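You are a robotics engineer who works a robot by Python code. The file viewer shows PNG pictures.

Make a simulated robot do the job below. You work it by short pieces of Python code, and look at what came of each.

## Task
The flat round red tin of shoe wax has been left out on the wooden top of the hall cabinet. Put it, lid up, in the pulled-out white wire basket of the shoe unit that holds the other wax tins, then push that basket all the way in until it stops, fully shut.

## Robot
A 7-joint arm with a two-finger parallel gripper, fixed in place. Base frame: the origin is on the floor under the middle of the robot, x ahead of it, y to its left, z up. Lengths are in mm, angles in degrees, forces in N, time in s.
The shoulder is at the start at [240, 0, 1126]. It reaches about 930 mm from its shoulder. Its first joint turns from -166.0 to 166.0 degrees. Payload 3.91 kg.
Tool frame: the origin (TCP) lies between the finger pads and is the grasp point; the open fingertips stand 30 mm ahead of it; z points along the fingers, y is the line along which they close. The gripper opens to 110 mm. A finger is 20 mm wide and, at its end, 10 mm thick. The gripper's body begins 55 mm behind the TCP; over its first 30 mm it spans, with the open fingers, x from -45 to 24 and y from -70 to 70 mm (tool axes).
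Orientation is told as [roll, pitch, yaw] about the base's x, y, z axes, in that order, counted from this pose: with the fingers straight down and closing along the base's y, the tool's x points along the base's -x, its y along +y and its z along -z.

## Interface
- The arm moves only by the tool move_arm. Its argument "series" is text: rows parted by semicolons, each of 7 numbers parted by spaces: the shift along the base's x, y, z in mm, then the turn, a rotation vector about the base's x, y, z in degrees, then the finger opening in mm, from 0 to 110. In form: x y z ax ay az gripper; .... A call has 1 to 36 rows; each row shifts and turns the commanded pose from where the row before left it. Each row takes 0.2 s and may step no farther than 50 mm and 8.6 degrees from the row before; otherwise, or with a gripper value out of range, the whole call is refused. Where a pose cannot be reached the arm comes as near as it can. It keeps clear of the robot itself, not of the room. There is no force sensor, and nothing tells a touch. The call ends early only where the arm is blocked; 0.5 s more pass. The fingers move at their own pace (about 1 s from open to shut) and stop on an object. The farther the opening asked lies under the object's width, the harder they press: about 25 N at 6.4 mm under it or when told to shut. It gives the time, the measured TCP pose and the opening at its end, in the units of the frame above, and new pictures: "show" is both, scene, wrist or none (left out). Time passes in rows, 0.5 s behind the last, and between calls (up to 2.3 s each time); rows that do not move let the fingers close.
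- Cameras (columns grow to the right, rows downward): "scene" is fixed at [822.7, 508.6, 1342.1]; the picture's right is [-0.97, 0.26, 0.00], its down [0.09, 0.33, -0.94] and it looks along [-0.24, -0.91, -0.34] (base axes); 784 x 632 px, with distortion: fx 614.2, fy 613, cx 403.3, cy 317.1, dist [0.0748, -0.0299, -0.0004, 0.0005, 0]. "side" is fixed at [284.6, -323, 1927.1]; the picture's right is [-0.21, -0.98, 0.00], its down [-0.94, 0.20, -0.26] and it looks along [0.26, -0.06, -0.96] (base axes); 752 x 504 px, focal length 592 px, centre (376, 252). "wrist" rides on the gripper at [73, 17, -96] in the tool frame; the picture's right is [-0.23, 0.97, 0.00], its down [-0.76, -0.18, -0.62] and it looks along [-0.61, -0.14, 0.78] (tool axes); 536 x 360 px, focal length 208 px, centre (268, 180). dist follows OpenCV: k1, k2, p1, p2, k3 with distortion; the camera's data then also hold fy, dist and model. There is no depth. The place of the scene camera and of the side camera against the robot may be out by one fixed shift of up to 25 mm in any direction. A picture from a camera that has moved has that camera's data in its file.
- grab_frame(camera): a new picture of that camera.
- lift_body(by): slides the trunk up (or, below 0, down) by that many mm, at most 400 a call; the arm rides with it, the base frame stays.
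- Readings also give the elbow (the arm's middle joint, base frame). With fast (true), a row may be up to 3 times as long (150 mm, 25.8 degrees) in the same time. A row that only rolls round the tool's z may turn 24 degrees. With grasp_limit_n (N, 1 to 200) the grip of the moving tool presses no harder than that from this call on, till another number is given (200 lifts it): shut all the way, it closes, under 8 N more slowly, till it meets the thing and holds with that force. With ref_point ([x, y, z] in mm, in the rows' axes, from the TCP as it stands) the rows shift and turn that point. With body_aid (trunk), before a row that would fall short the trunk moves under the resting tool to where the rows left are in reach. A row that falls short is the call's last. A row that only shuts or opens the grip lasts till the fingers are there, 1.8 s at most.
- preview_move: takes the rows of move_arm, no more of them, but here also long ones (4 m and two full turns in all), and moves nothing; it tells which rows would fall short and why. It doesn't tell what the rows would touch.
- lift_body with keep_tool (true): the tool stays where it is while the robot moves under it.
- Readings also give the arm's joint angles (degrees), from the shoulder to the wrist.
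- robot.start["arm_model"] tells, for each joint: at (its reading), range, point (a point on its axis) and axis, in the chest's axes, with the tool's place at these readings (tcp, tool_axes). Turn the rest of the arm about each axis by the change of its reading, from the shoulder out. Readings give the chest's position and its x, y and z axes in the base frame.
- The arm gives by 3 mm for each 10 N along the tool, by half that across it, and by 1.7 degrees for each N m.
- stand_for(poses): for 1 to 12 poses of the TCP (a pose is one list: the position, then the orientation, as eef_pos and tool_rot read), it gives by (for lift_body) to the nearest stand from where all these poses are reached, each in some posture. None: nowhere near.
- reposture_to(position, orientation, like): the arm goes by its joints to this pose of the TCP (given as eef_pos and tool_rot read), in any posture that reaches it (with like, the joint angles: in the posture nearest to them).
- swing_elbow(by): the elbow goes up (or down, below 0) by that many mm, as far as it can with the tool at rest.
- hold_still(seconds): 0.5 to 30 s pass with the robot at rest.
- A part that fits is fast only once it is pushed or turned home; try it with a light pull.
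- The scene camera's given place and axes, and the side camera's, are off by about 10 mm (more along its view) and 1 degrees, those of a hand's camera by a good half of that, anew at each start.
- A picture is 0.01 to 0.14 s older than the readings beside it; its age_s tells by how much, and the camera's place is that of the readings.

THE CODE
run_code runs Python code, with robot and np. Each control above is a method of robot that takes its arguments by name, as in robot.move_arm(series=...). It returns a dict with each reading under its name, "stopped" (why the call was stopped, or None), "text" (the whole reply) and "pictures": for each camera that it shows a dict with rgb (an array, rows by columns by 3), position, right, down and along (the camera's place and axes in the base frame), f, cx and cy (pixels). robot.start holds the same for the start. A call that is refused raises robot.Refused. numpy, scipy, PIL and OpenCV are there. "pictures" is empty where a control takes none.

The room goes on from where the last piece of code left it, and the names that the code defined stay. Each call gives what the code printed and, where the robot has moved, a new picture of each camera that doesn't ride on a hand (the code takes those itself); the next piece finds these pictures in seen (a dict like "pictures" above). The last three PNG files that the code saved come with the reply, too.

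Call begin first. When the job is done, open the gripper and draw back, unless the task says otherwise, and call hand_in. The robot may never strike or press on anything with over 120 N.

Request:
begin()

```text
The code runs in /workdir/runs/start0.
clock: 0.0
eef_pos: [520.0, 53.1, 1316.0]
tool_rot: [0.0, -0.1, -0.1]
grip_width: 109.9
joint angles: [60.9, 122.9, -43.7, 106.7, -39.9, 115.2, -107.9]
elbow: [402.2, -238.2, 1342.8]
trunk travel left (down, up): [-641.0, 41.0]
chest position: [139.3, -0.9, 1126.8]
chest axes: [[1.0, 0.0002, 0.0], [-0.0002, 1.0, 0.0], [0.0, 0.0, 1.0]]
at 0 s; pictures: scene, side
```

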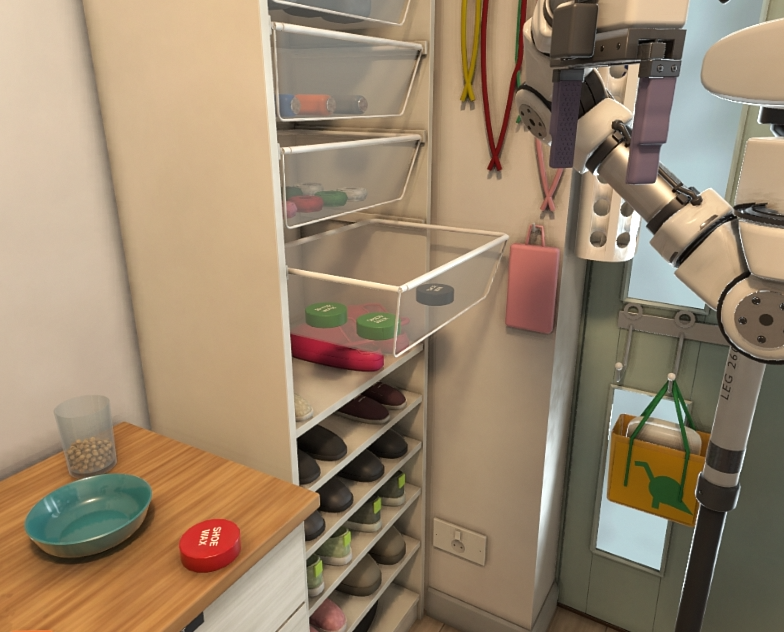

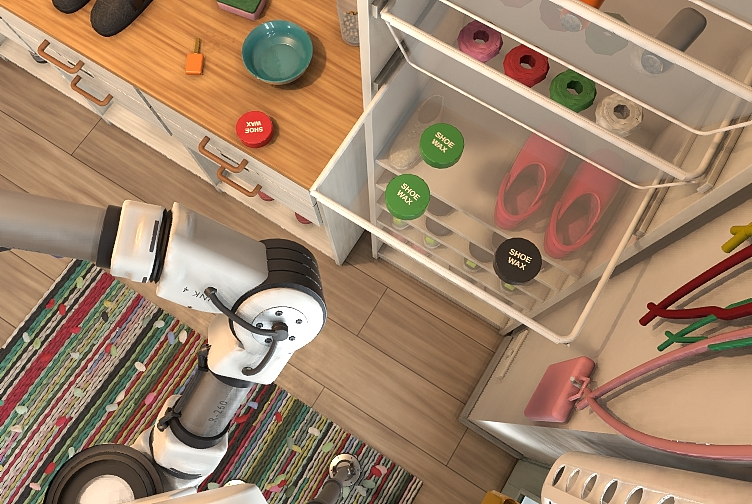

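```python
import numpy as np, cv2
from PIL import Image
print(robot.start.keys())
for k,v in robot.start.items():
    if k!='pictures': print(k, v)
for k,p in robot.start['pictures'].items():
    print(k,{a:(b if a!='rgb' else b.shape) for a,b in p.items()})
r=robot.grab_frame(camera='wrist')
print(r['text'])
p=r['pictures']['wrist']; print({a:(b if a!='rgb' else b.shape) for a,b in p.items()})
Image.fromarray(p['rgb']).resize((1072,720),Image.LANCZOS).save('w.png')
S0=robot.start['pictures']
Image.fromarray(S0['scene']['rgb']).resize((1568,1264),Image.LANCZOS).save('sc.png')
Image.fromarray(S0['side']['rgb']).resize((1504,1008),Image.LANCZOS).save('si.png')
```

```text
dict_keys(['stopped', 'text', 'clock', 'eef_pos', 'tool_rot', 'grip_width', 'joint angles', 'elbow', 'trunk travel left (down, up)', 'chest position', 'chest axes', 'pictures', 'arm_model'])
stopped None
text clock: 0.0
eef_pos: [520.0, 53.1, 1316.0]
tool_rot: [0.0, -0.1, -0.1]
grip_width: 109.9
joint angles: [60.9, 122.9, -43.7, 106.7, -39.9, 115.2, -107.9]
elbow: [402.2, -238.2, 1342.8]
trunk travel left (down, up): [-641.0, 41.0]
chest position: [139.3, -0.9, 1126.8]
chest axes: [[1.0, 0.0002, 0.0], [-0.0002, 1.0, 0.0], [0.0, 0.0, 1.0]]
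clock 0.0
eef_pos [520.0, 53.1, 1316.0]
tool_rot [0.0, -0.1, -0.1]
grip_width 109.9
joint angles [60.9, 122.9, -43.7, 106.7, -39.9, 115.2, -107.9]
elbow [402.2, -238.2, 1342.8]
trunk travel left (down, up) [-641.0, 41.0]
chest position [139.3, -0.9, 1126.8]
chest axes [[1.0, 0.0002, 0.0], [-0.0002, 1.0, 0.0], [0.0, 0.0, 1.0]]
arm_model {'at': [60.85, 122.9, -43.72, 106.67, -39.89, 115.16, -107.88], 'range': [[-164.0, 164.0], [-66.0, 124.0], [-147.0, 147.0], [2.0, 147.0], [-164.0, 164.0], [-115.0, 115.0], [-172.0, 172.0]], 'point': [[100.0, 0.0, 100.0], [100.0, 0.0, 0.0], [144.2, -79.2, 58.7], [261.8, -240.0, 217.0], [311.8, -158.7, 290.5], [379.8, 52.1, 394.6], [379.8, 52.2, 324.6]], 'axis': [[0.0, 0.0, -1.0], [-0.8734, -0.4871, 0.0], [0.409, -0.7333, 0.5432], [-0.814, -0.0242, 0.5803], [0.2778, 0.8613, 0.4255], [-0.9517, 0.307, -0.0001], [0.0002, 0.0003, -1.0]], 'slides': [False, False, False, False, False, False, False], 'tcp': [379.8, 52.2, 189.6], 'tool_axes': [[-1.0, -0.0001, -0.0002], [-0.0001, 1.0, 0.0003], [0.0002, 0.0003, -1.0]]}
scene {'position': array([ 822.7,  508.6, 1342.1]), 'right': array([-0.9658,  0.2593,  0.    ]), 'down': array([ 0.0878,  0.3272, -0.9409]), 'along': array([-0.244 , -0.9087, -0.3387]), 'f': 614.2, 'cx': 403.3, 'cy': 317.1, 'fy': 613.0, 'dist': array([ 0.0748, -0.0299, -0.0004,  0.0005,  0.    ]), 'model': 'radial', 'age_s': 0.09, 'rgb': (632, 784, 3)}
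wrist {'position': array([ 447.8,   68.1, 1411.3]), 'right': array([2.278e-01, 9.737e-01, 2.000e-04]), 'down': array([ 0.7615, -0.1783,  0.6231]), 'along': array([ 0.6068, -0.1418, -0.7821]), 'f': 208.0, 'cx': 268.0, 'cy': 180.0, 'age_s': 0.027, 'rgb': (360, 536, 3)}
side {'position': array([ 284.6, -323. , 1927.1]), 'right': array([-0.2124, -0.9772,  0.    ]), 'down': array([-0.9426,  0.2049, -0.2635]), 'along': array([ 0.2575, -0.056 , -0.9646]), 'f': 591.5, 'cx': 376.0, 'cy': 252.0, 'age_s': 0.035, 'rgb': (504, 752, 3)}
taken
{'position': array([ 447.8,   68.1, 1411.3]), 'right': array([2.278e-01, 9.737e-01, 2.000e-04]), 'down': array([ 0.7615, -0.1783,  0.6231]), 'along': array([ 0.6068, -0.1418, -0.7821]), 'f': 208.0, 'cx': 268.0, 'cy': 180.0, 'age_s': 0.027, 'rgb': (360, 536, 3)}
at 0 s; pictures: w.png, sc.png, si.png
```

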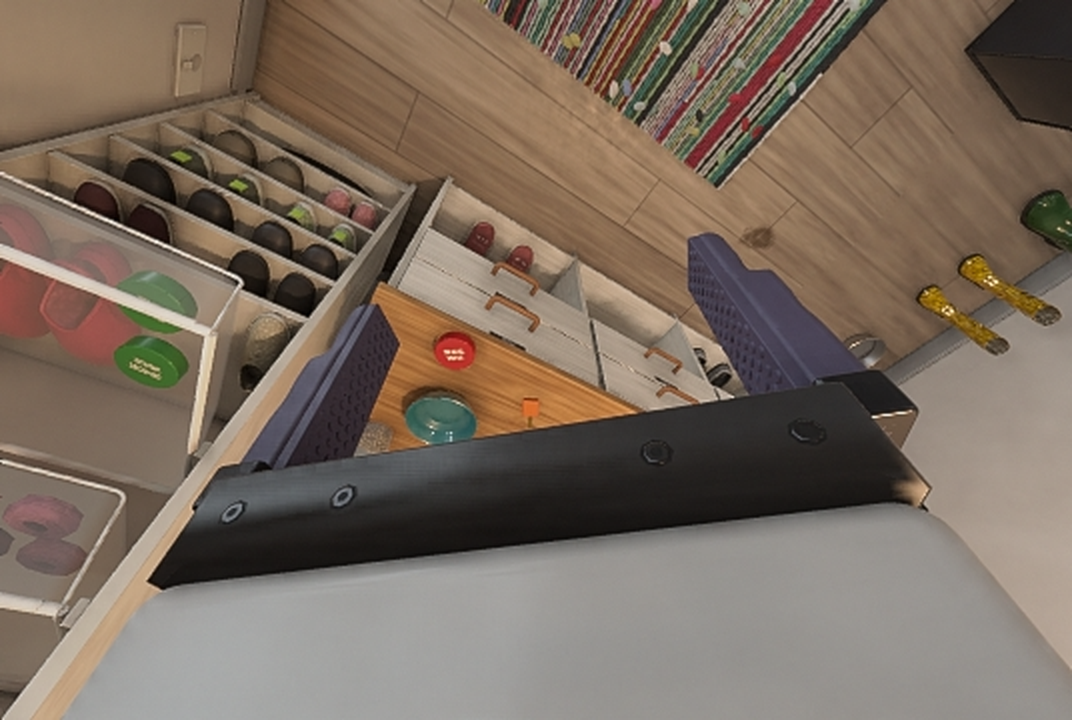

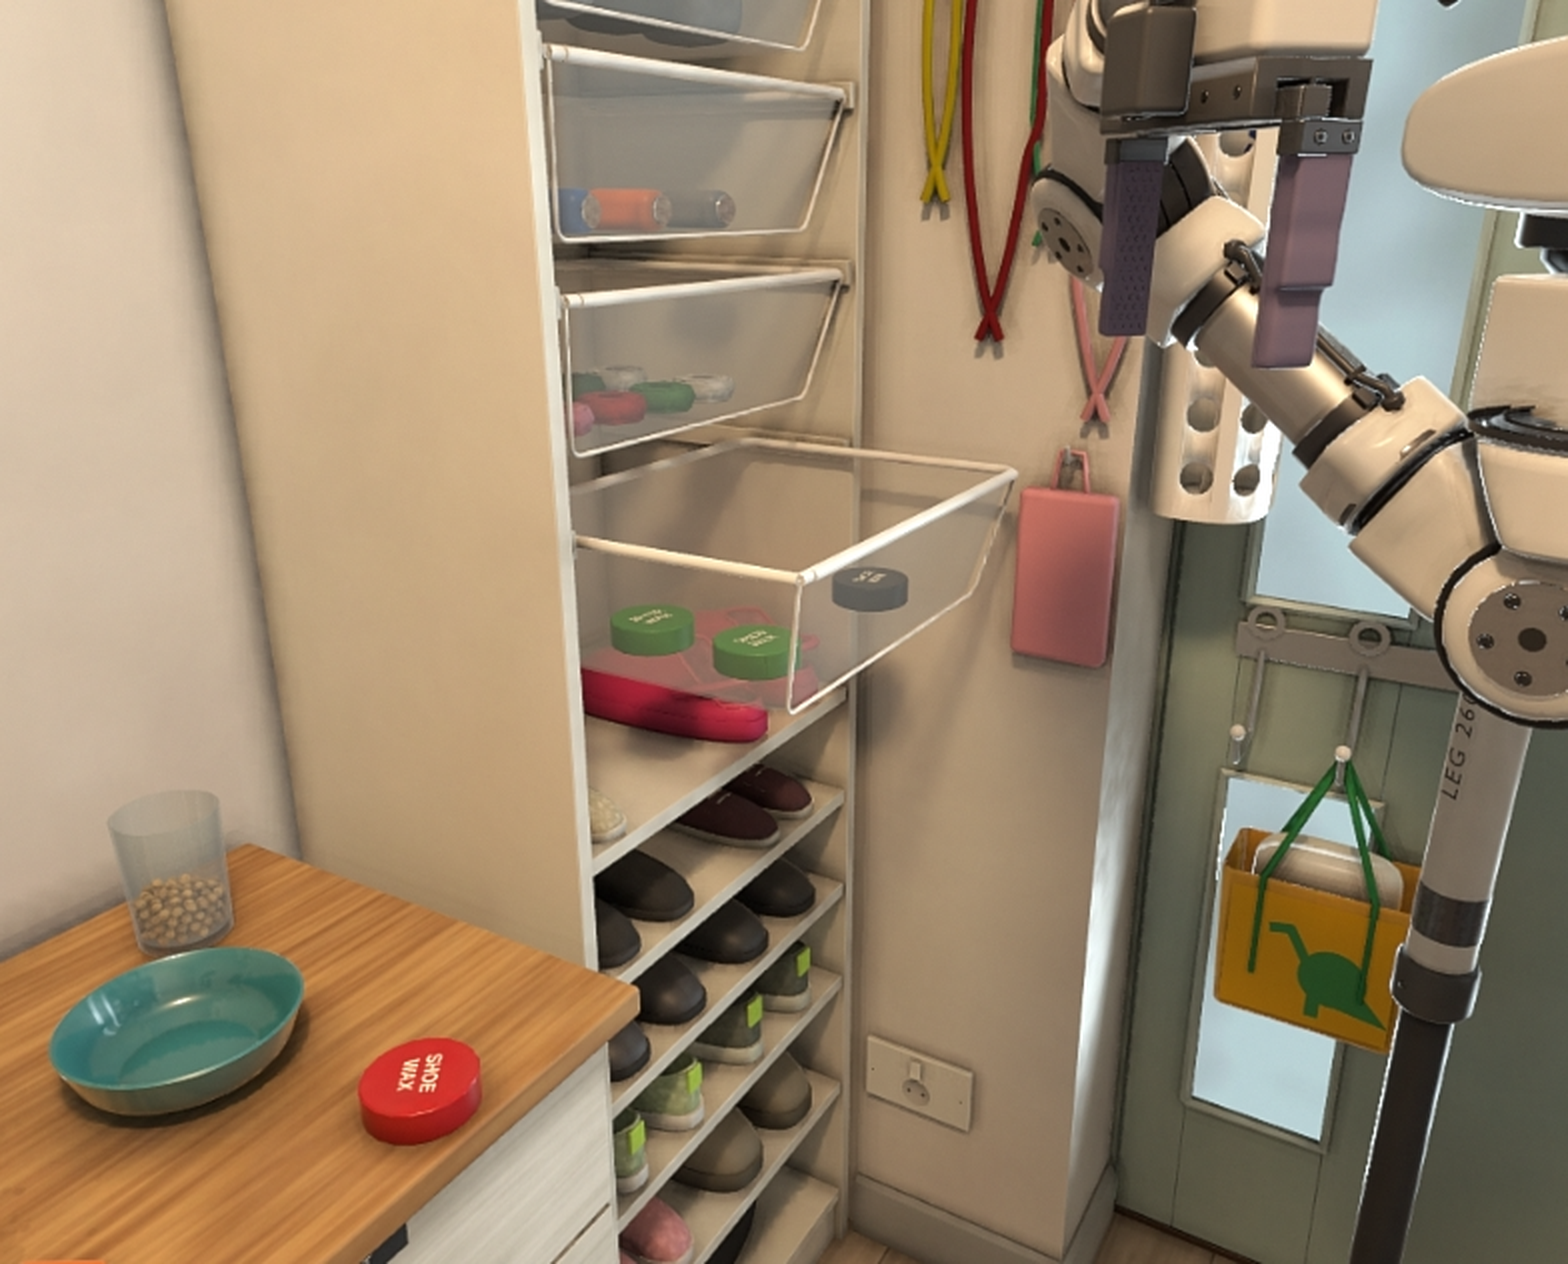

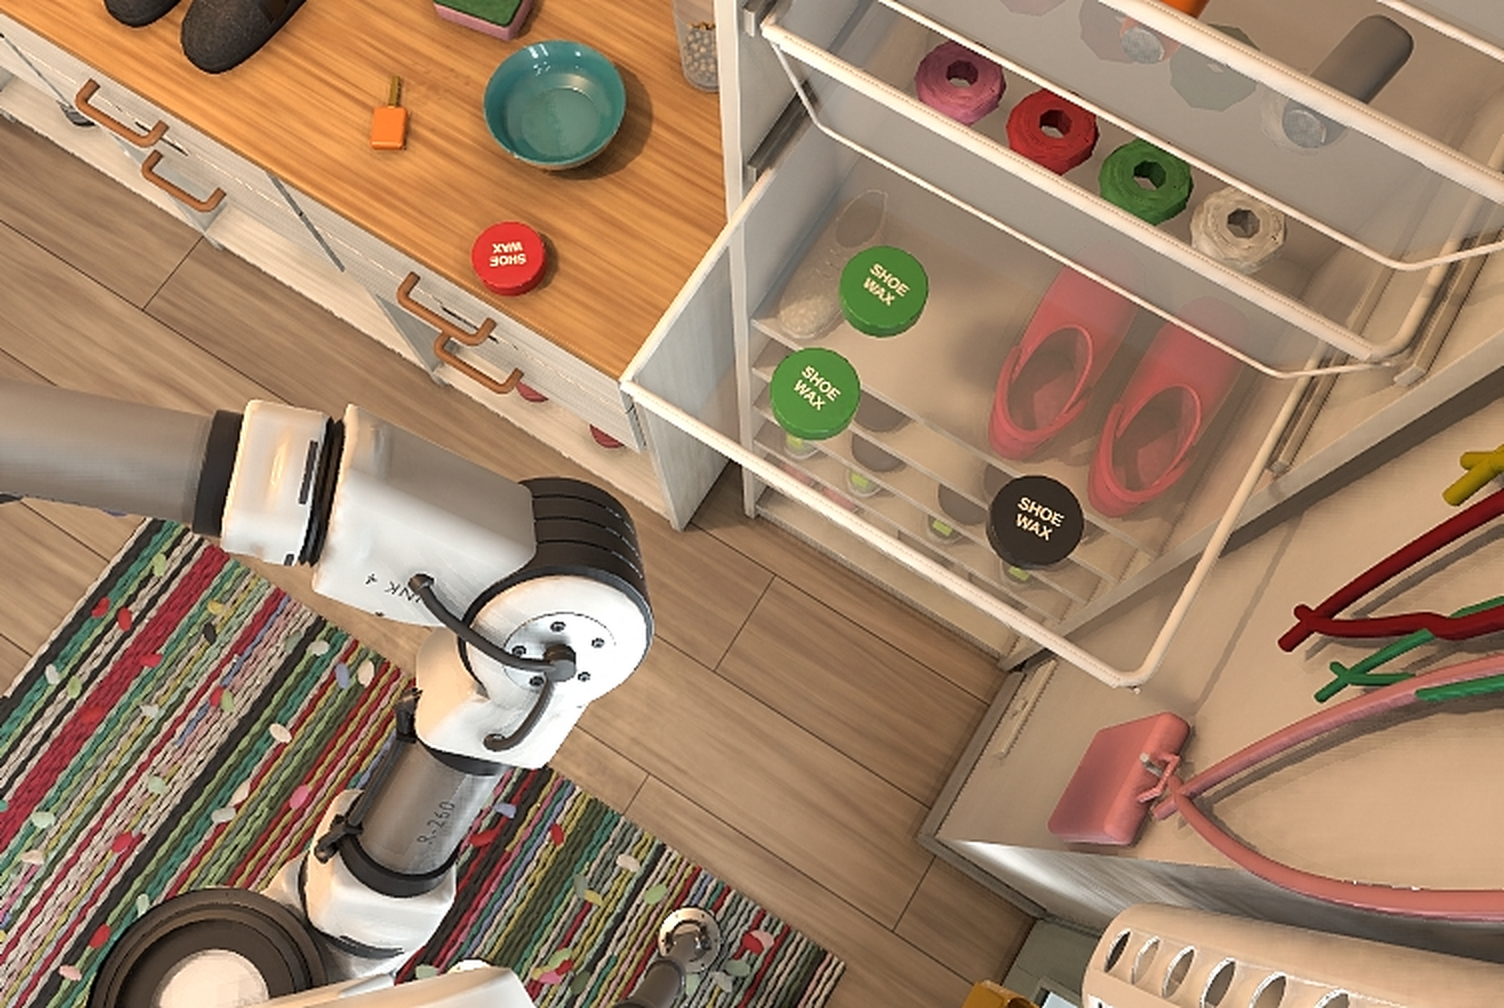

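```python
from scipy.spatial.transform import Rotation as Rot
W0=r['pictures']['wrist']
def ray(p,u,v):
    f=p['f']; fy=p.get('fy',f)
    if 'dist' in p:
        K=np.array([[f,0,p['cx']],[0,fy,p['cy']],[0,0,1]])
        x,y=cv2.undistortPoints(np.array([[[u,v]]],float),K,np.array(p['dist'],float))[0,0]
    else:
        x,y=(u-p['cx'])/f,(v-p['cy'])/fy
    d=x*np.array(p['right'])+y*np.array(p['down'])+np.array(p['along'])
    return np.array(p['position'],float),d/np.linalg.norm(d)
def proj(p,X):
    d=np.array(X,float)-p['position']
    x,y,z=d@p['right'],d@p['down'],d@p['along']
    x/=z;y/=z
    if 'dist' in p:
        k1,k2,p1,p2,k3=p['dist']; r2=x*x+y*y
        s=1+k1*r2+k2*r2*r2+k3*r2**3
        x,y=x*s+2*p1*x*y+p2*(r2+2*x*x), y*s+p1*(r2+2*y*y)+2*p2*x*y
    return np.array([p['cx']+p['f']*x,p['cy']+p.get('fy',p['f'])*y])
def tri(*obs):
    A=np.zeros((3,3));b=np.zeros(3);R=[]
    for p,u,v in obs:
        o,d=ray(p,u,v);M=np.eye(3)-np.outer(d,d);A+=M;b+=M@o;R.append((o,M))
    X=np.linalg.solve(A,b)
    return X.round(1),[round(float(np.linalg.norm(M@(X-o))),1) for o,M in R]
def onz(p,u,v,z):
    o,d=ray(p,u,v);return (o+d*(z-o[2])/d[2]).round(1)
sc,si=S0['scene'],S0['side']
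pts={'red':[(420,1075),(508,254),(455,352)],
'g1':[(652,617),(883,286),(150,365)],
'g2':[(756,641),(815,390),(157,300)],
'blk':[(870,578),(1037,519),None],
'rimL':[(802,578),(627,385),(210,333)],
'rimR':[(1014,472),(1135,682),None],
'cabcorner':[(637,988),(622,378),(381,283)],
}
for k,(a,b,c) in pts.items():
    o=[(sc,a[0]/2,a[1]/2),(si,b[0]/2,b[1]/2)]
    print(k,tri(*o), end=' ')
    if c: 
        w=(W0,c[0]/2,c[1]/2); print(tri(*o,w),tri(o[0],w),tri(o[1],w))
    else: print()
```

```text
red (array([ 897.3, -195.5,  803.6]), [5.5, 5.5]) (array([ 892.7, -195. ,  794.5]), [4.7, 13.7, 16.5]) (array([ 886.5, -194.8,  791.2]), [10.0, 10.0]) (array([ 906.7, -196.6,  769.6]), [13.8, 13.8])
g1 (array([ 693.9, -527. ,  989.7]), [7.5, 7.5]) (array([ 688.8, -528.2,  981.8]), [3.8, 15.2, 15.4]) (array([ 681.9, -528.6,  978.1]), [8.2, 8.2]) (array([ 693.9, -533.3,  971.5]), [14.6, 14.6])
g2 (array([ 616. , -448.7,  986.3]), [6.2, 6.2]) (array([ 609.5, -448.3,  977.4]), [5.6, 15.3, 18.5]) (array([ 602.3, -446.9,  974.9]), [11.3, 11.3]) (array([ 613.1, -452.9,  964.2]), [16.1, 16.1])
blk (array([ 467. , -600.7,  984.9]), [7.3, 7.3]) 
rimL (array([ 614.8, -297.4, 1086.9]), [5.4, 5.4]) (array([ 610.7, -297.6, 1082.2]), [2.5, 10.7, 10.7]) (array([ 605.6, -298.1, 1079.7]), [5.5, 5.5]) (array([ 613.5, -299.5, 1076.1]), [10.3, 10.3])
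rimR (array([ 317.4, -607. , 1080.7]), [7.6, 7.6]) 
cabcorner (array([ 747. , -285. ,  777.6]), [5.4, 5.4]) (array([ 740.4, -282.8,  768.3]), [6.4, 15.2, 20.0]) (array([ 733.1, -279.8,  767.1]), [12.7, 12.7]) (array([ 749.5, -286.3,  742.1]), [16.2, 16.2])
at 0 s; pictures: none, as the robot has not moved
```

```python
AM=robot.start['arm_model']
q0=np.array(AM['at']);PT=np.array(AM['point']);AX=np.array(AM['axis']);RG=np.array(AM['range'])
AX=AX/np.linalg.norm(AX,axis=1)[:,None]
def fk(q,chest=np.array([139.3,-0.9,1126.8])):
    R=np.eye(3);t=np.zeros(3);P=[]
    for i in range(7):
        P.append(R@PT[i]+t+chest)
        Ri=Rot.from_rotvec(AX[i]*np.radians(q[i]-q0[i])).as_matrix()
        ti=PT[i]-Ri@PT[i]
        t=R@ti+t;R=R@Ri
    return R@np.array(AM['tcp'])+t+chest, R@np.array(AM['tool_axes']).T, np.array(P)
R0=np.diag([-1.,1,-1])
def rpy2R(rpy): return Rot.from_euler('xyz',rpy,degrees=True).as_matrix()@R0
def R2rpy(R): return Rot.from_matrix(R@R0.T).as_euler('xyz',degrees=True)
print(fk(q0))
O=np.array([612.,-297,0]);U=np.array([0.693,0.721,0]);N=np.array([0.721,-0.693,0])
def un(X):
    X=np.array(X,float);return np.stack([(X-O)@U,(X-O)@N,X[...,2]],-1).round(1)
def xyz(u,n,z): return O+u*U+n*N+np.array([0,0,z])
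pts={'up1L':[(568,300),(768,28)],'up1R':[(843,274),(1385,362)],
'up1botL':[(578,455),(826,132)],'up1botR':[(803,397),(1283,376)],
'rimL':[(802,578),(627,385)],'rimR':[(1014,472),(1135,682)],
'bowl':[(178,1018),(555,103)],
'shelfR':[(845,690),(1160,555)],
'pinkTop':[(1073,452),(1160,765)],
}
for k,(a,b) in pts.items():
    X,e=tri((sc,a[0]/2,a[1]/2),(si,b[0]/2,b[1]/2));print(k,X,e,un(X))
for pose in [[893,-195,805,0,0,-44],[*xyz(-212,120,990),0,0,-44]]:
    print(robot.stand_for(poses=[pose])['text'])
```

```text
(array([ 519.1,   51.3, 1316.4]), array([[-1.e+00, -1.e-04,  2.e-04],
       [-1.e-04,  1.e+00,  3.e-04],
       [-2.e-04,  3.e-04, -1.e+00]]), array([[ 2.3930e+02, -9.0000e-01,  1.2268e+03],
       [ 2.3930e+02, -9.0000e-01,  1.1268e+03],
       [ 2.8350e+02, -8.0100e+01,  1.1855e+03],
       [ 4.0110e+02, -2.4090e+02,  1.3438e+03],
       [ 4.5110e+02, -1.5960e+02,  1.4173e+03],
       [ 5.1910e+02,  5.1200e+01,  1.5214e+03],
       [ 5.1910e+02,  5.1300e+01,  1.4514e+03]]))
up1L [ 756.7 -436.7 1271.8] [9.5, 9.5] [-4.0000e-01  2.0110e+02  1.2718e+03]
up1R [ 457.1 -745.2 1265.8] [9.9, 9.9] [-430.5  198.9 1265.8]
up1botL [ 752.9 -481.1 1148. ] [8.1, 8.1] [ -35.1  229.2 1148. ]
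up1botR [ 497.  -751.3 1142.6] [9.2, 9.2] [-407.2  231.9 1142.6]
rimL [ 614.8 -297.4 1086.9] [5.4, 5.4] [   1.7    2.3 1086.9]
rimR [ 317.4 -607.  1080.7] [7.6, 7.6] [-427.7    2.4 1080.7]
bowl [1050.3 -275.2  822.2] [6.1, 6.1] [319.5 300.9 822.2]
shelfR [ 443.  -763.3  798. ] [8.4, 8.4] [-453.3  201.3  798. ]
pinkTop [ 258.6 -600.7 1098.3] [7.8, 7.8] [-463.9  -44.3 1098.3]
by: -100.0
by: 0.0
at 0 s; pictures: scene, side
```

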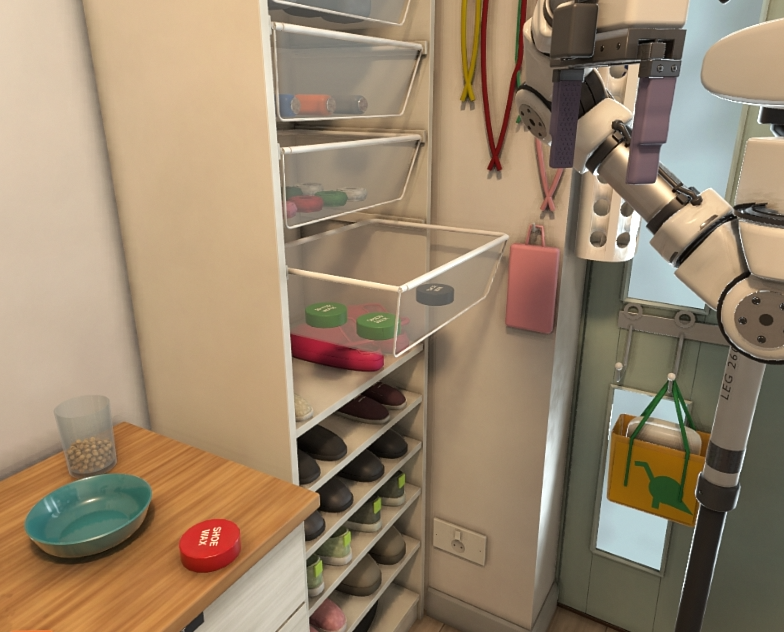

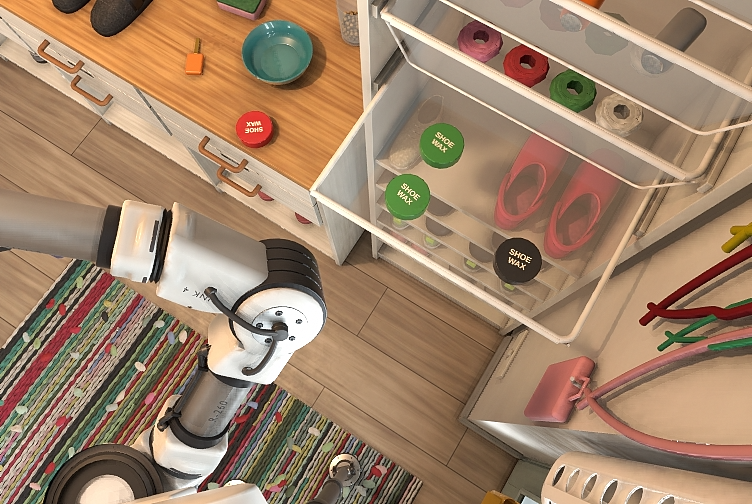

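```python
np.set_printoptions(suppress=True,precision=1,linewidth=160)
ST={'r':robot.start,'g':110}
def cur():
    r=ST['r'];return np.array(r['eef_pos'],float),rpy2R(r['tool_rot'])
def rows_to(pos,rpy=None,g=None,step=30,astep=6,frm=None,ease=True):
    p,R=frm if frm is not None else cur()
    g=ST['g'] if g is None else g
    d=np.array(pos,float)-p
    rv=np.zeros(3) if rpy is None else Rot.from_matrix(rpy2R(rpy)@R.T).as_rotvec(degrees=True)
    n=max(1,int(np.ceil(max(np.linalg.norm(d)/step,np.linalg.norm(rv)/astep))))
    w=np.ones(n)
    if ease and n>=3: w=np.r_[0.5,np.ones(n-1),0.5]
    w=w/w.sum()
    return [[*(d*k),*(rv*k),g] for k in w]
def ser(rows): return '; '.join(' '.join(f'{x:.3f}' for x in r) for r in rows)
def rep(r):
    ST['r']=r
    print('stopped',r['stopped'],'t',r['clock'],'pos',r['eef_pos'],'un',un(r['eef_pos']),'rot',r['tool_rot'],'grip',r['grip_width'])
    print('  q',r['joint angles'],'elbow',r['elbow'],un(r['elbow']),'chest',r['chest position'])
def go(pos,rpy=None,g=None,step=30,astep=6,**kw):
    rows=rows_to(pos,rpy,g,step,astep)
    if g is not None: ST['g']=g
    r=robot.move_arm(series=ser(rows),**kw);rep(r)
    if r['stopped']: print(r['text'])
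    return r
def prev(pos,rpy=None,step=30):
    print(robot.preview_move(series=ser(rows_to(pos,rpy,None,step)))['text'])
PICS={}
def snap(name,cam='wrist',k=2,save=True):
    p=robot.grab_frame(camera=cam)['pictures'][cam];PICS[name]=p
    p['tcp']=cur()
    if save:
        h,w=p['rgb'].shape[:2]
        Image.fromarray(p['rgb']).resize((w*k,h*k),Image.LANCZOS).save(name+'.png')
    return p
def crop(p,box,k,name):
    im=Image.fromarray(p['rgb']).crop(box);im.resize((im.width*k,im.height*k),Image.LANCZOS).save(name+'.png')
prev([680,-20,1200],[0,0,-44])
prev([760,-80,1050],[0,0,-44])
prev([893,-195,900],[0,0,-44])
```

```text
every row is in reach
every row is in reach
every row is in reach
at 0 s; pictures: scene, side
```

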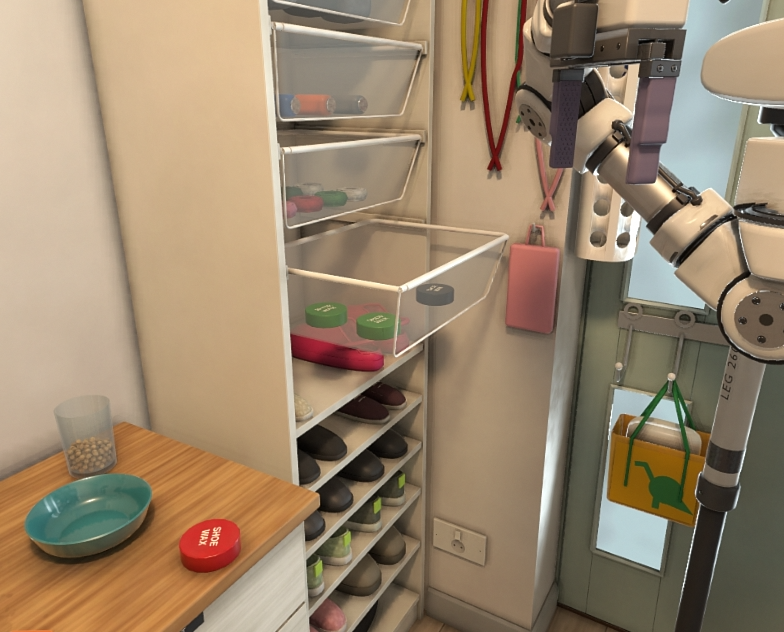

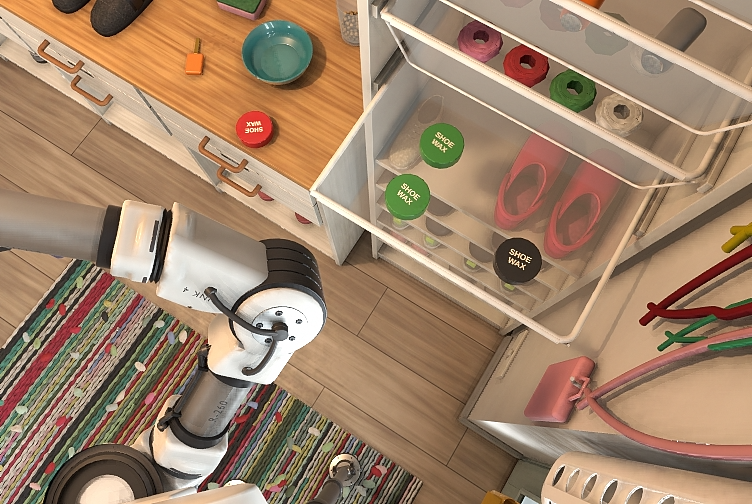

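```python
go([680,-20,1200],[0,0,-44])
p=snap('w1');p=snap('s1','scene');p=snap('d1','side',save=False)
```

```text
stopped None t 2.3 pos [680.7, -20.7, 1198.0] un [ 246.8 -141.9 1198. ] rot [-0.1, 0.2, -44.0] grip 109.9
  q [59.9, 116.8, -69.3, 98.9, -59.3, 104.1, -88.1] elbow [428.6, -259.1, 1298.6] [ -99.8 -158.5 1298.6] chest [139.2, -1.0, 1127.1]
at 2 s; pictures: scene, side, w1.png, s1.png
```

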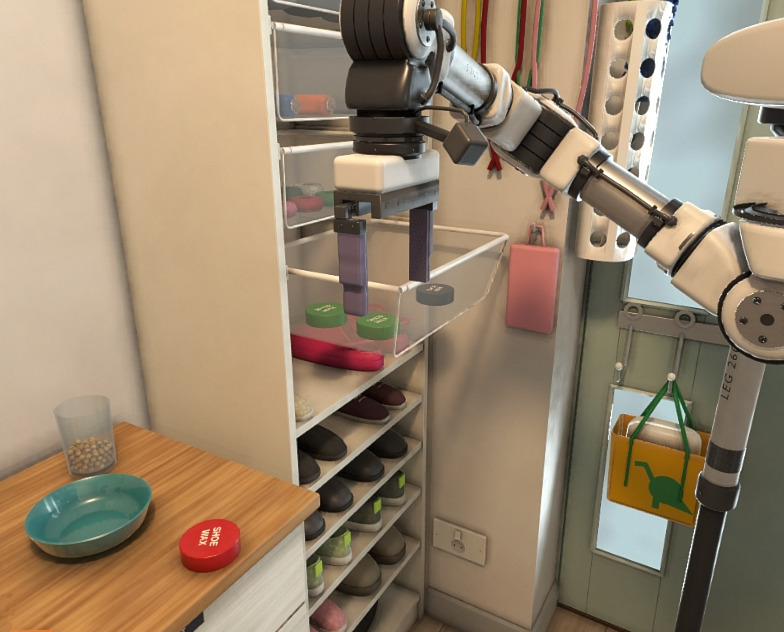

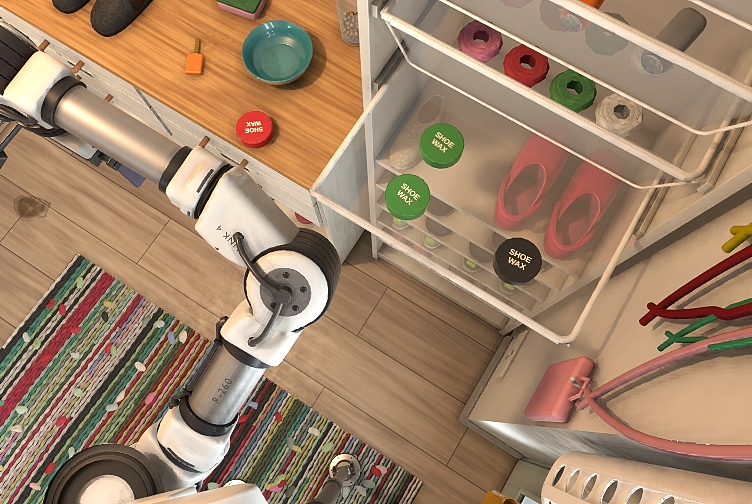

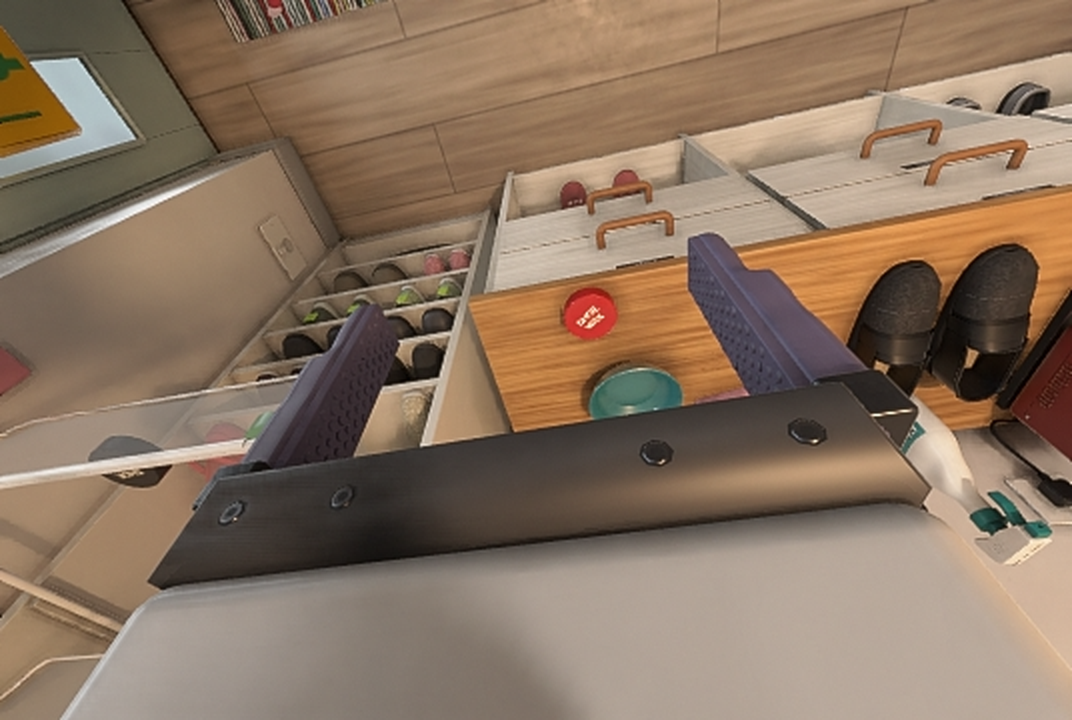

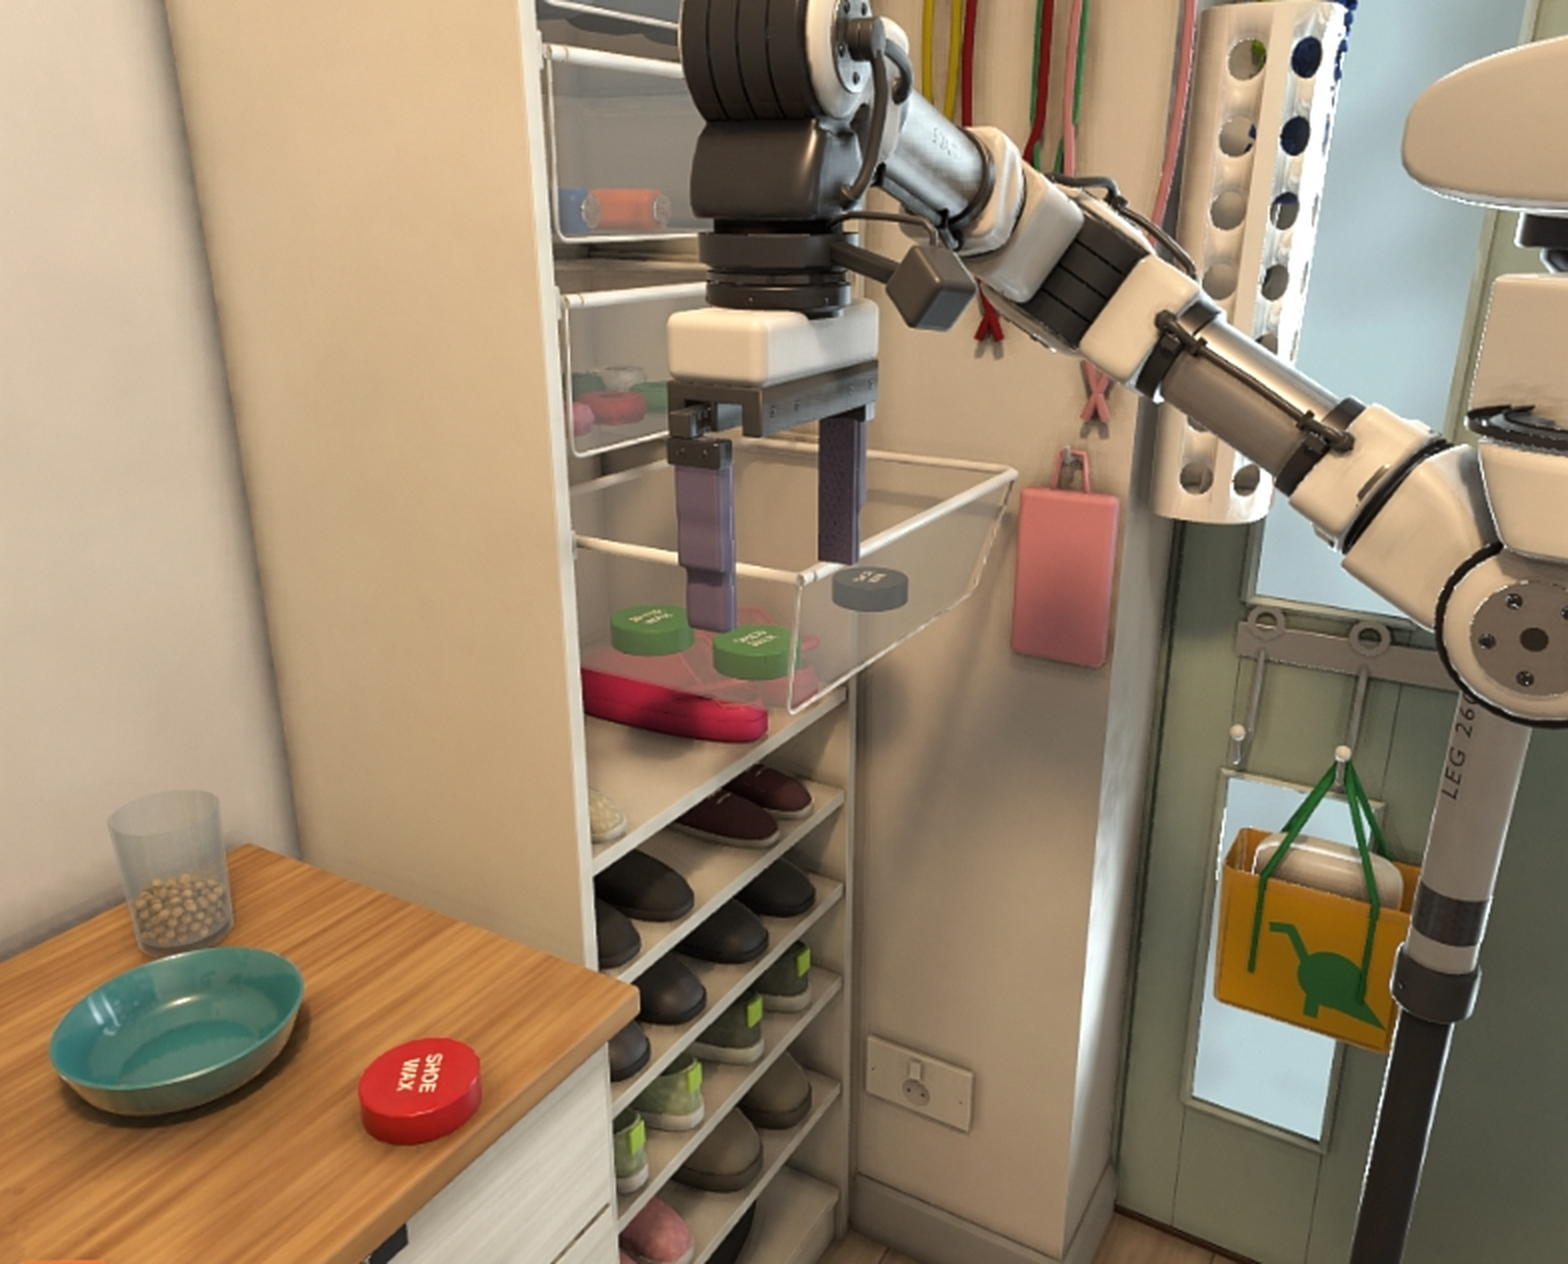

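```python
go([790,-90,1100],[0,0,-44])
rep(robot.swing_elbow(by=80))
p=snap('w2');p=snap('s2','scene');p=snap('d2','side')
```

```text
stopped None t 4.2 pos [788.8, -89.6, 1100.9] un [ 272.1  -16.3 1100.9] rot [0.2, 0.0, -44.0] grip 109.9
  q [53.2, 107.5, -82.2, 83.4, -73.3, 99.2, -103.3] elbow [473.9, -251.1, 1235.8] [ -62.6 -131.4 1235.8] chest [139.3, -0.9, 1127.1]
stopped None t 5.3 pos [787.6, -91.0, 1102.2] un [ 270.2  -16.2 1102.2] rot [0.2, 0.0, -44.0] grip 109.9
  q [52.9, 123.5, -100.4, 83.6, -55.4, 84.7, -110.1] elbow [451.1, -223.9, 1319.7] [ -58.8 -166.7 1319.7] chest [139.3, -0.9, 1126.4]
at 5 s; pictures: scene, side, w2.png, s2.png, d2.png
```

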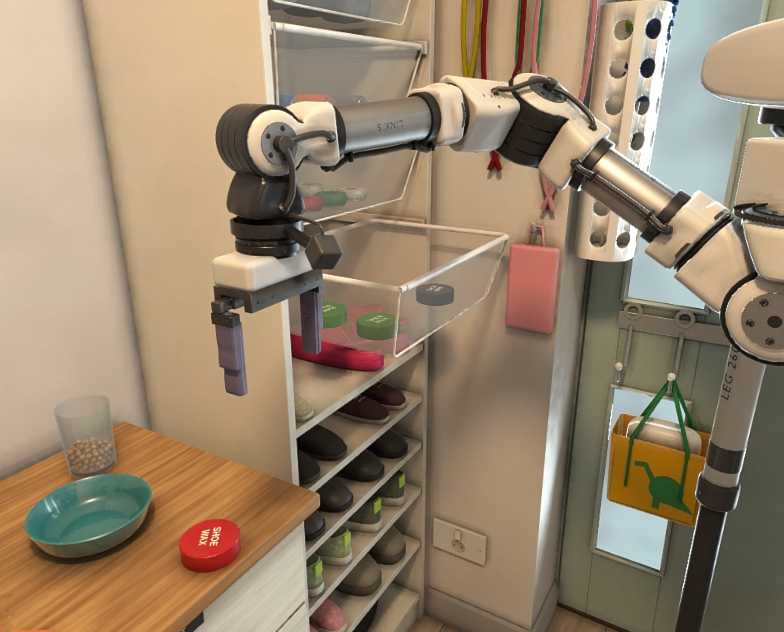

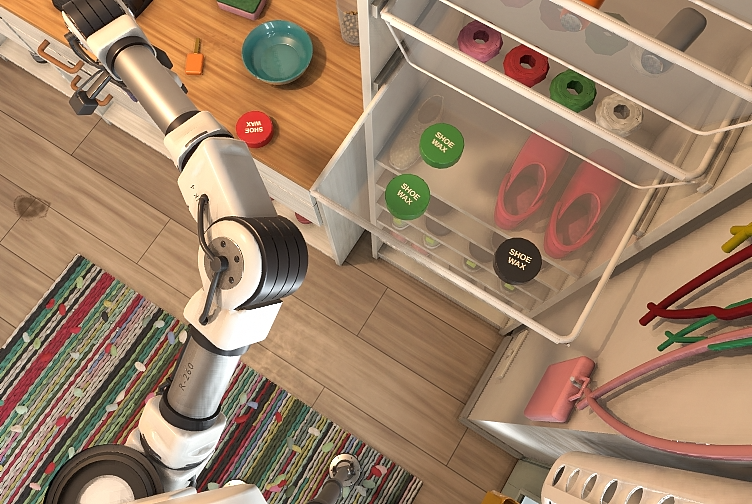

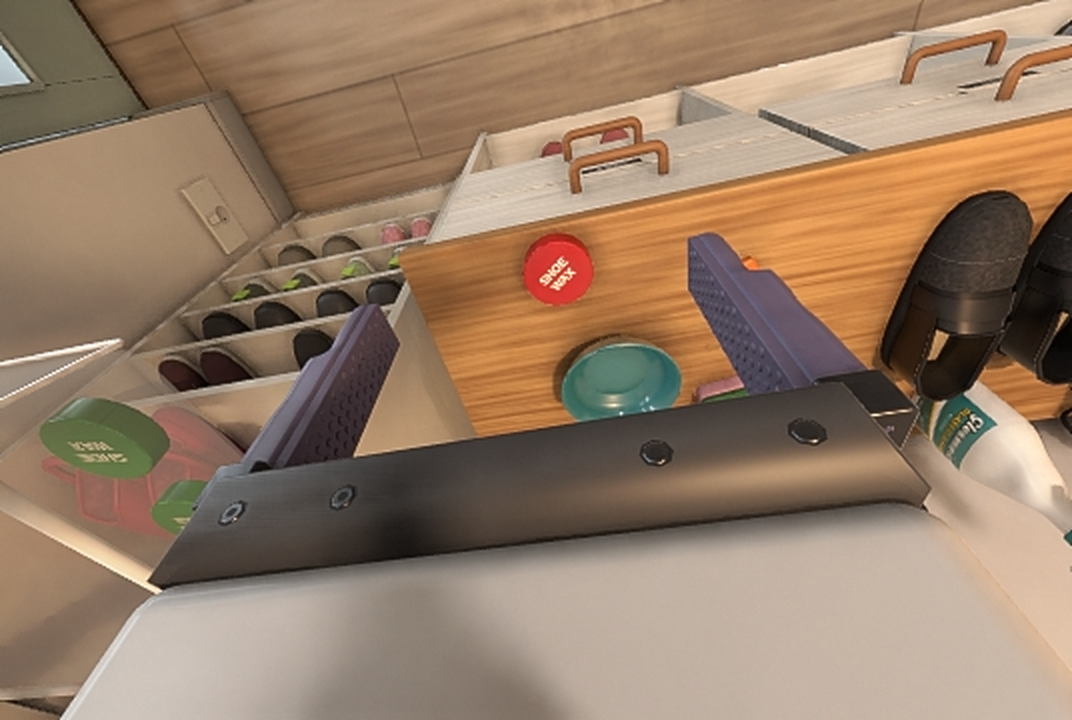

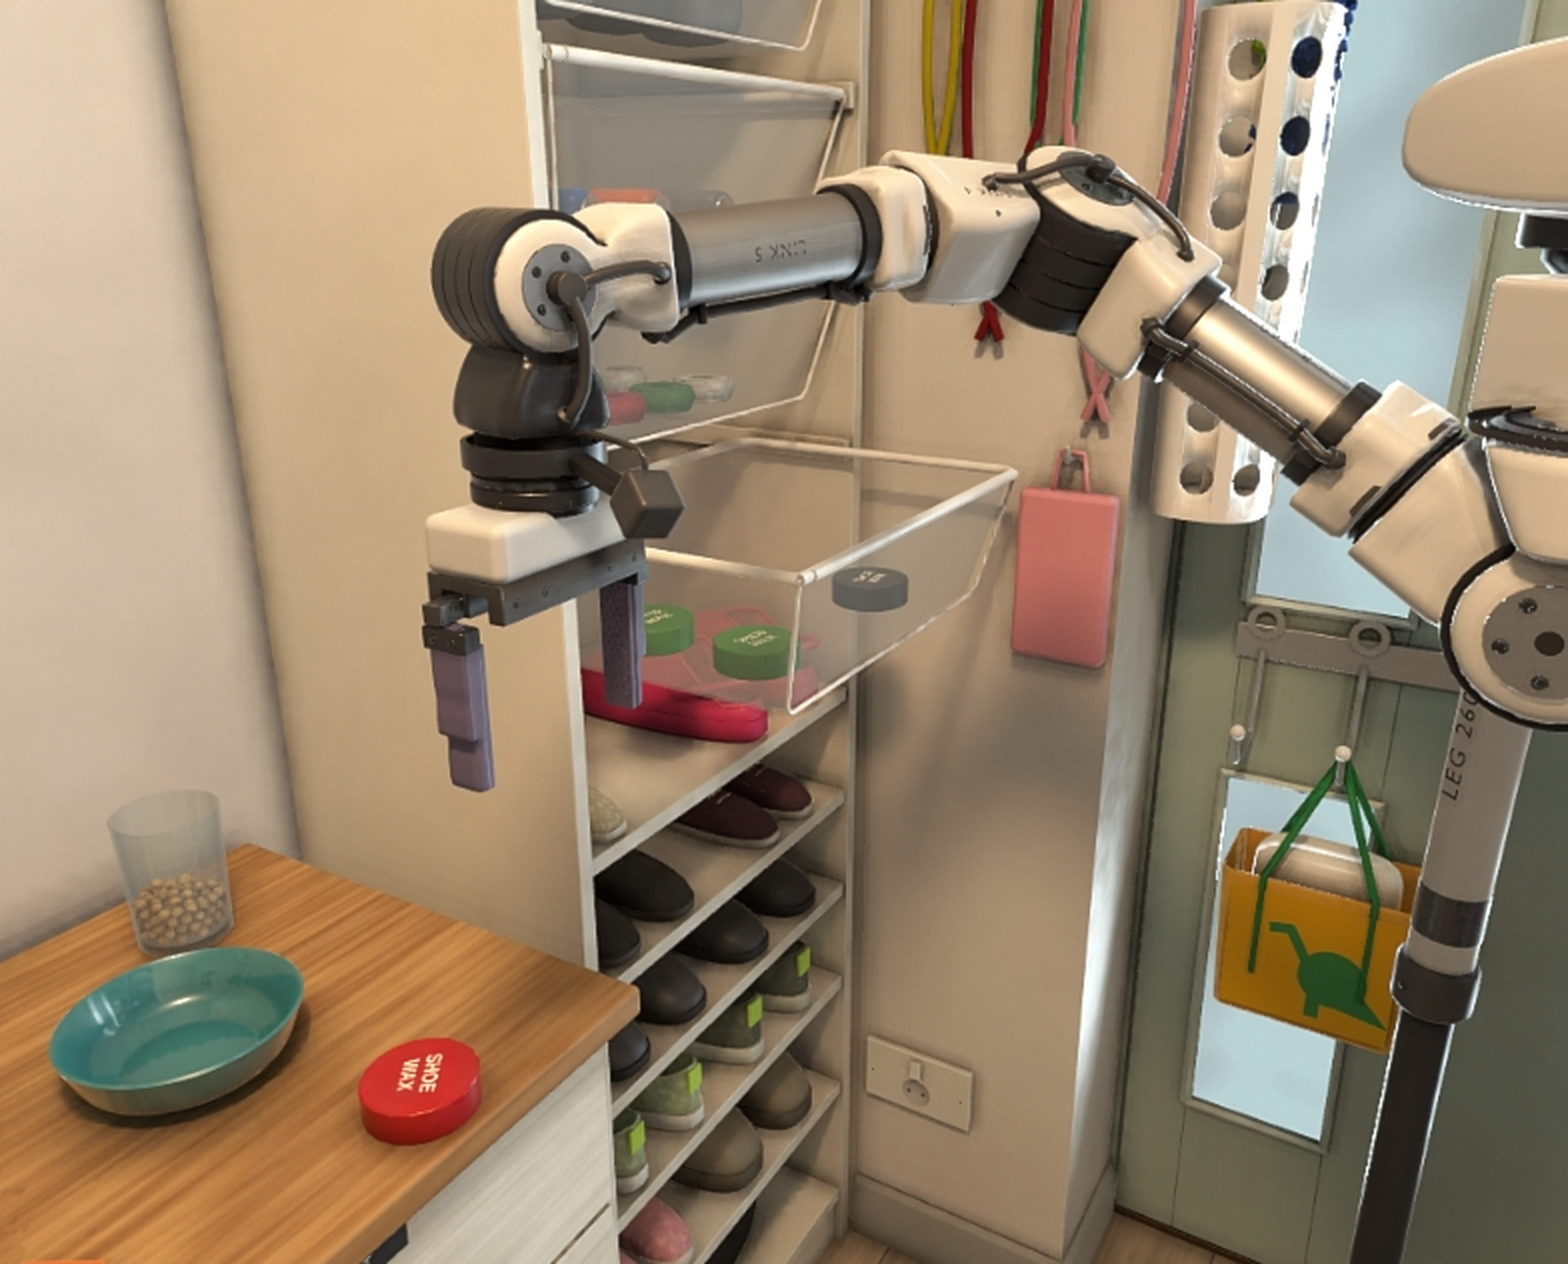

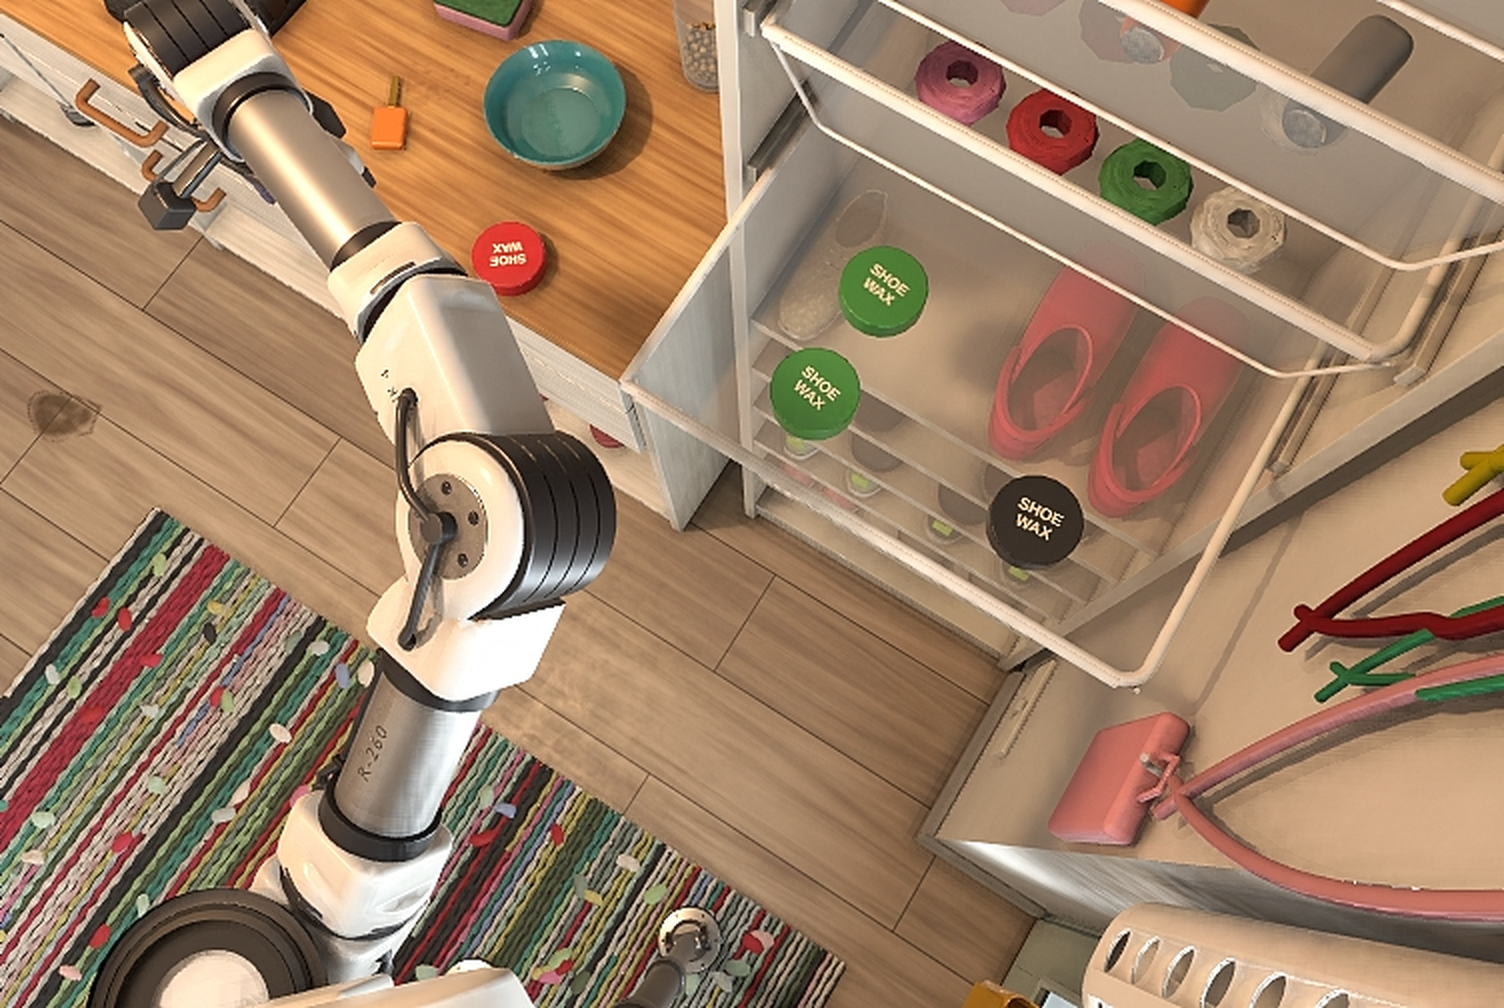

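```python
go([850,-155,1000],[0,0,-44])
rep(robot.swing_elbow(by=60))
p=snap('w3');p=snap('s3','scene');p=snap('d3','side')
```

```text
stopped None t 7.0 pos [850.7, -153.5, 1000.5] un [ 268.9   72.7 1000.5] rot [0.2, 0.0, -44.0] grip 109.9
  q [48.1, 105.3, -99.9, 68.5, -72.1, 86.5, -117.5] elbow [499.4, -236.6, 1217.4] [ -34.5 -123.  1217.4] chest [139.2, -0.9, 1126.8]
stopped None t 7.9 pos [850.6, -153.3, 1000.4] un [ 269.    72.4 1000.4] rot [0.1, -0.1, -44.0] grip 109.9
  q [44.1, 116.3, -118.3, 68.5, -54.3, 76.3, -122.7] elbow [498.3, -208.3, 1269.9] [ -14.8 -143.4 1269.9] chest [140.4, -0.3, 1126.0]
at 8 s; pictures: scene, side, w3.png, s3.png, d3.png
```

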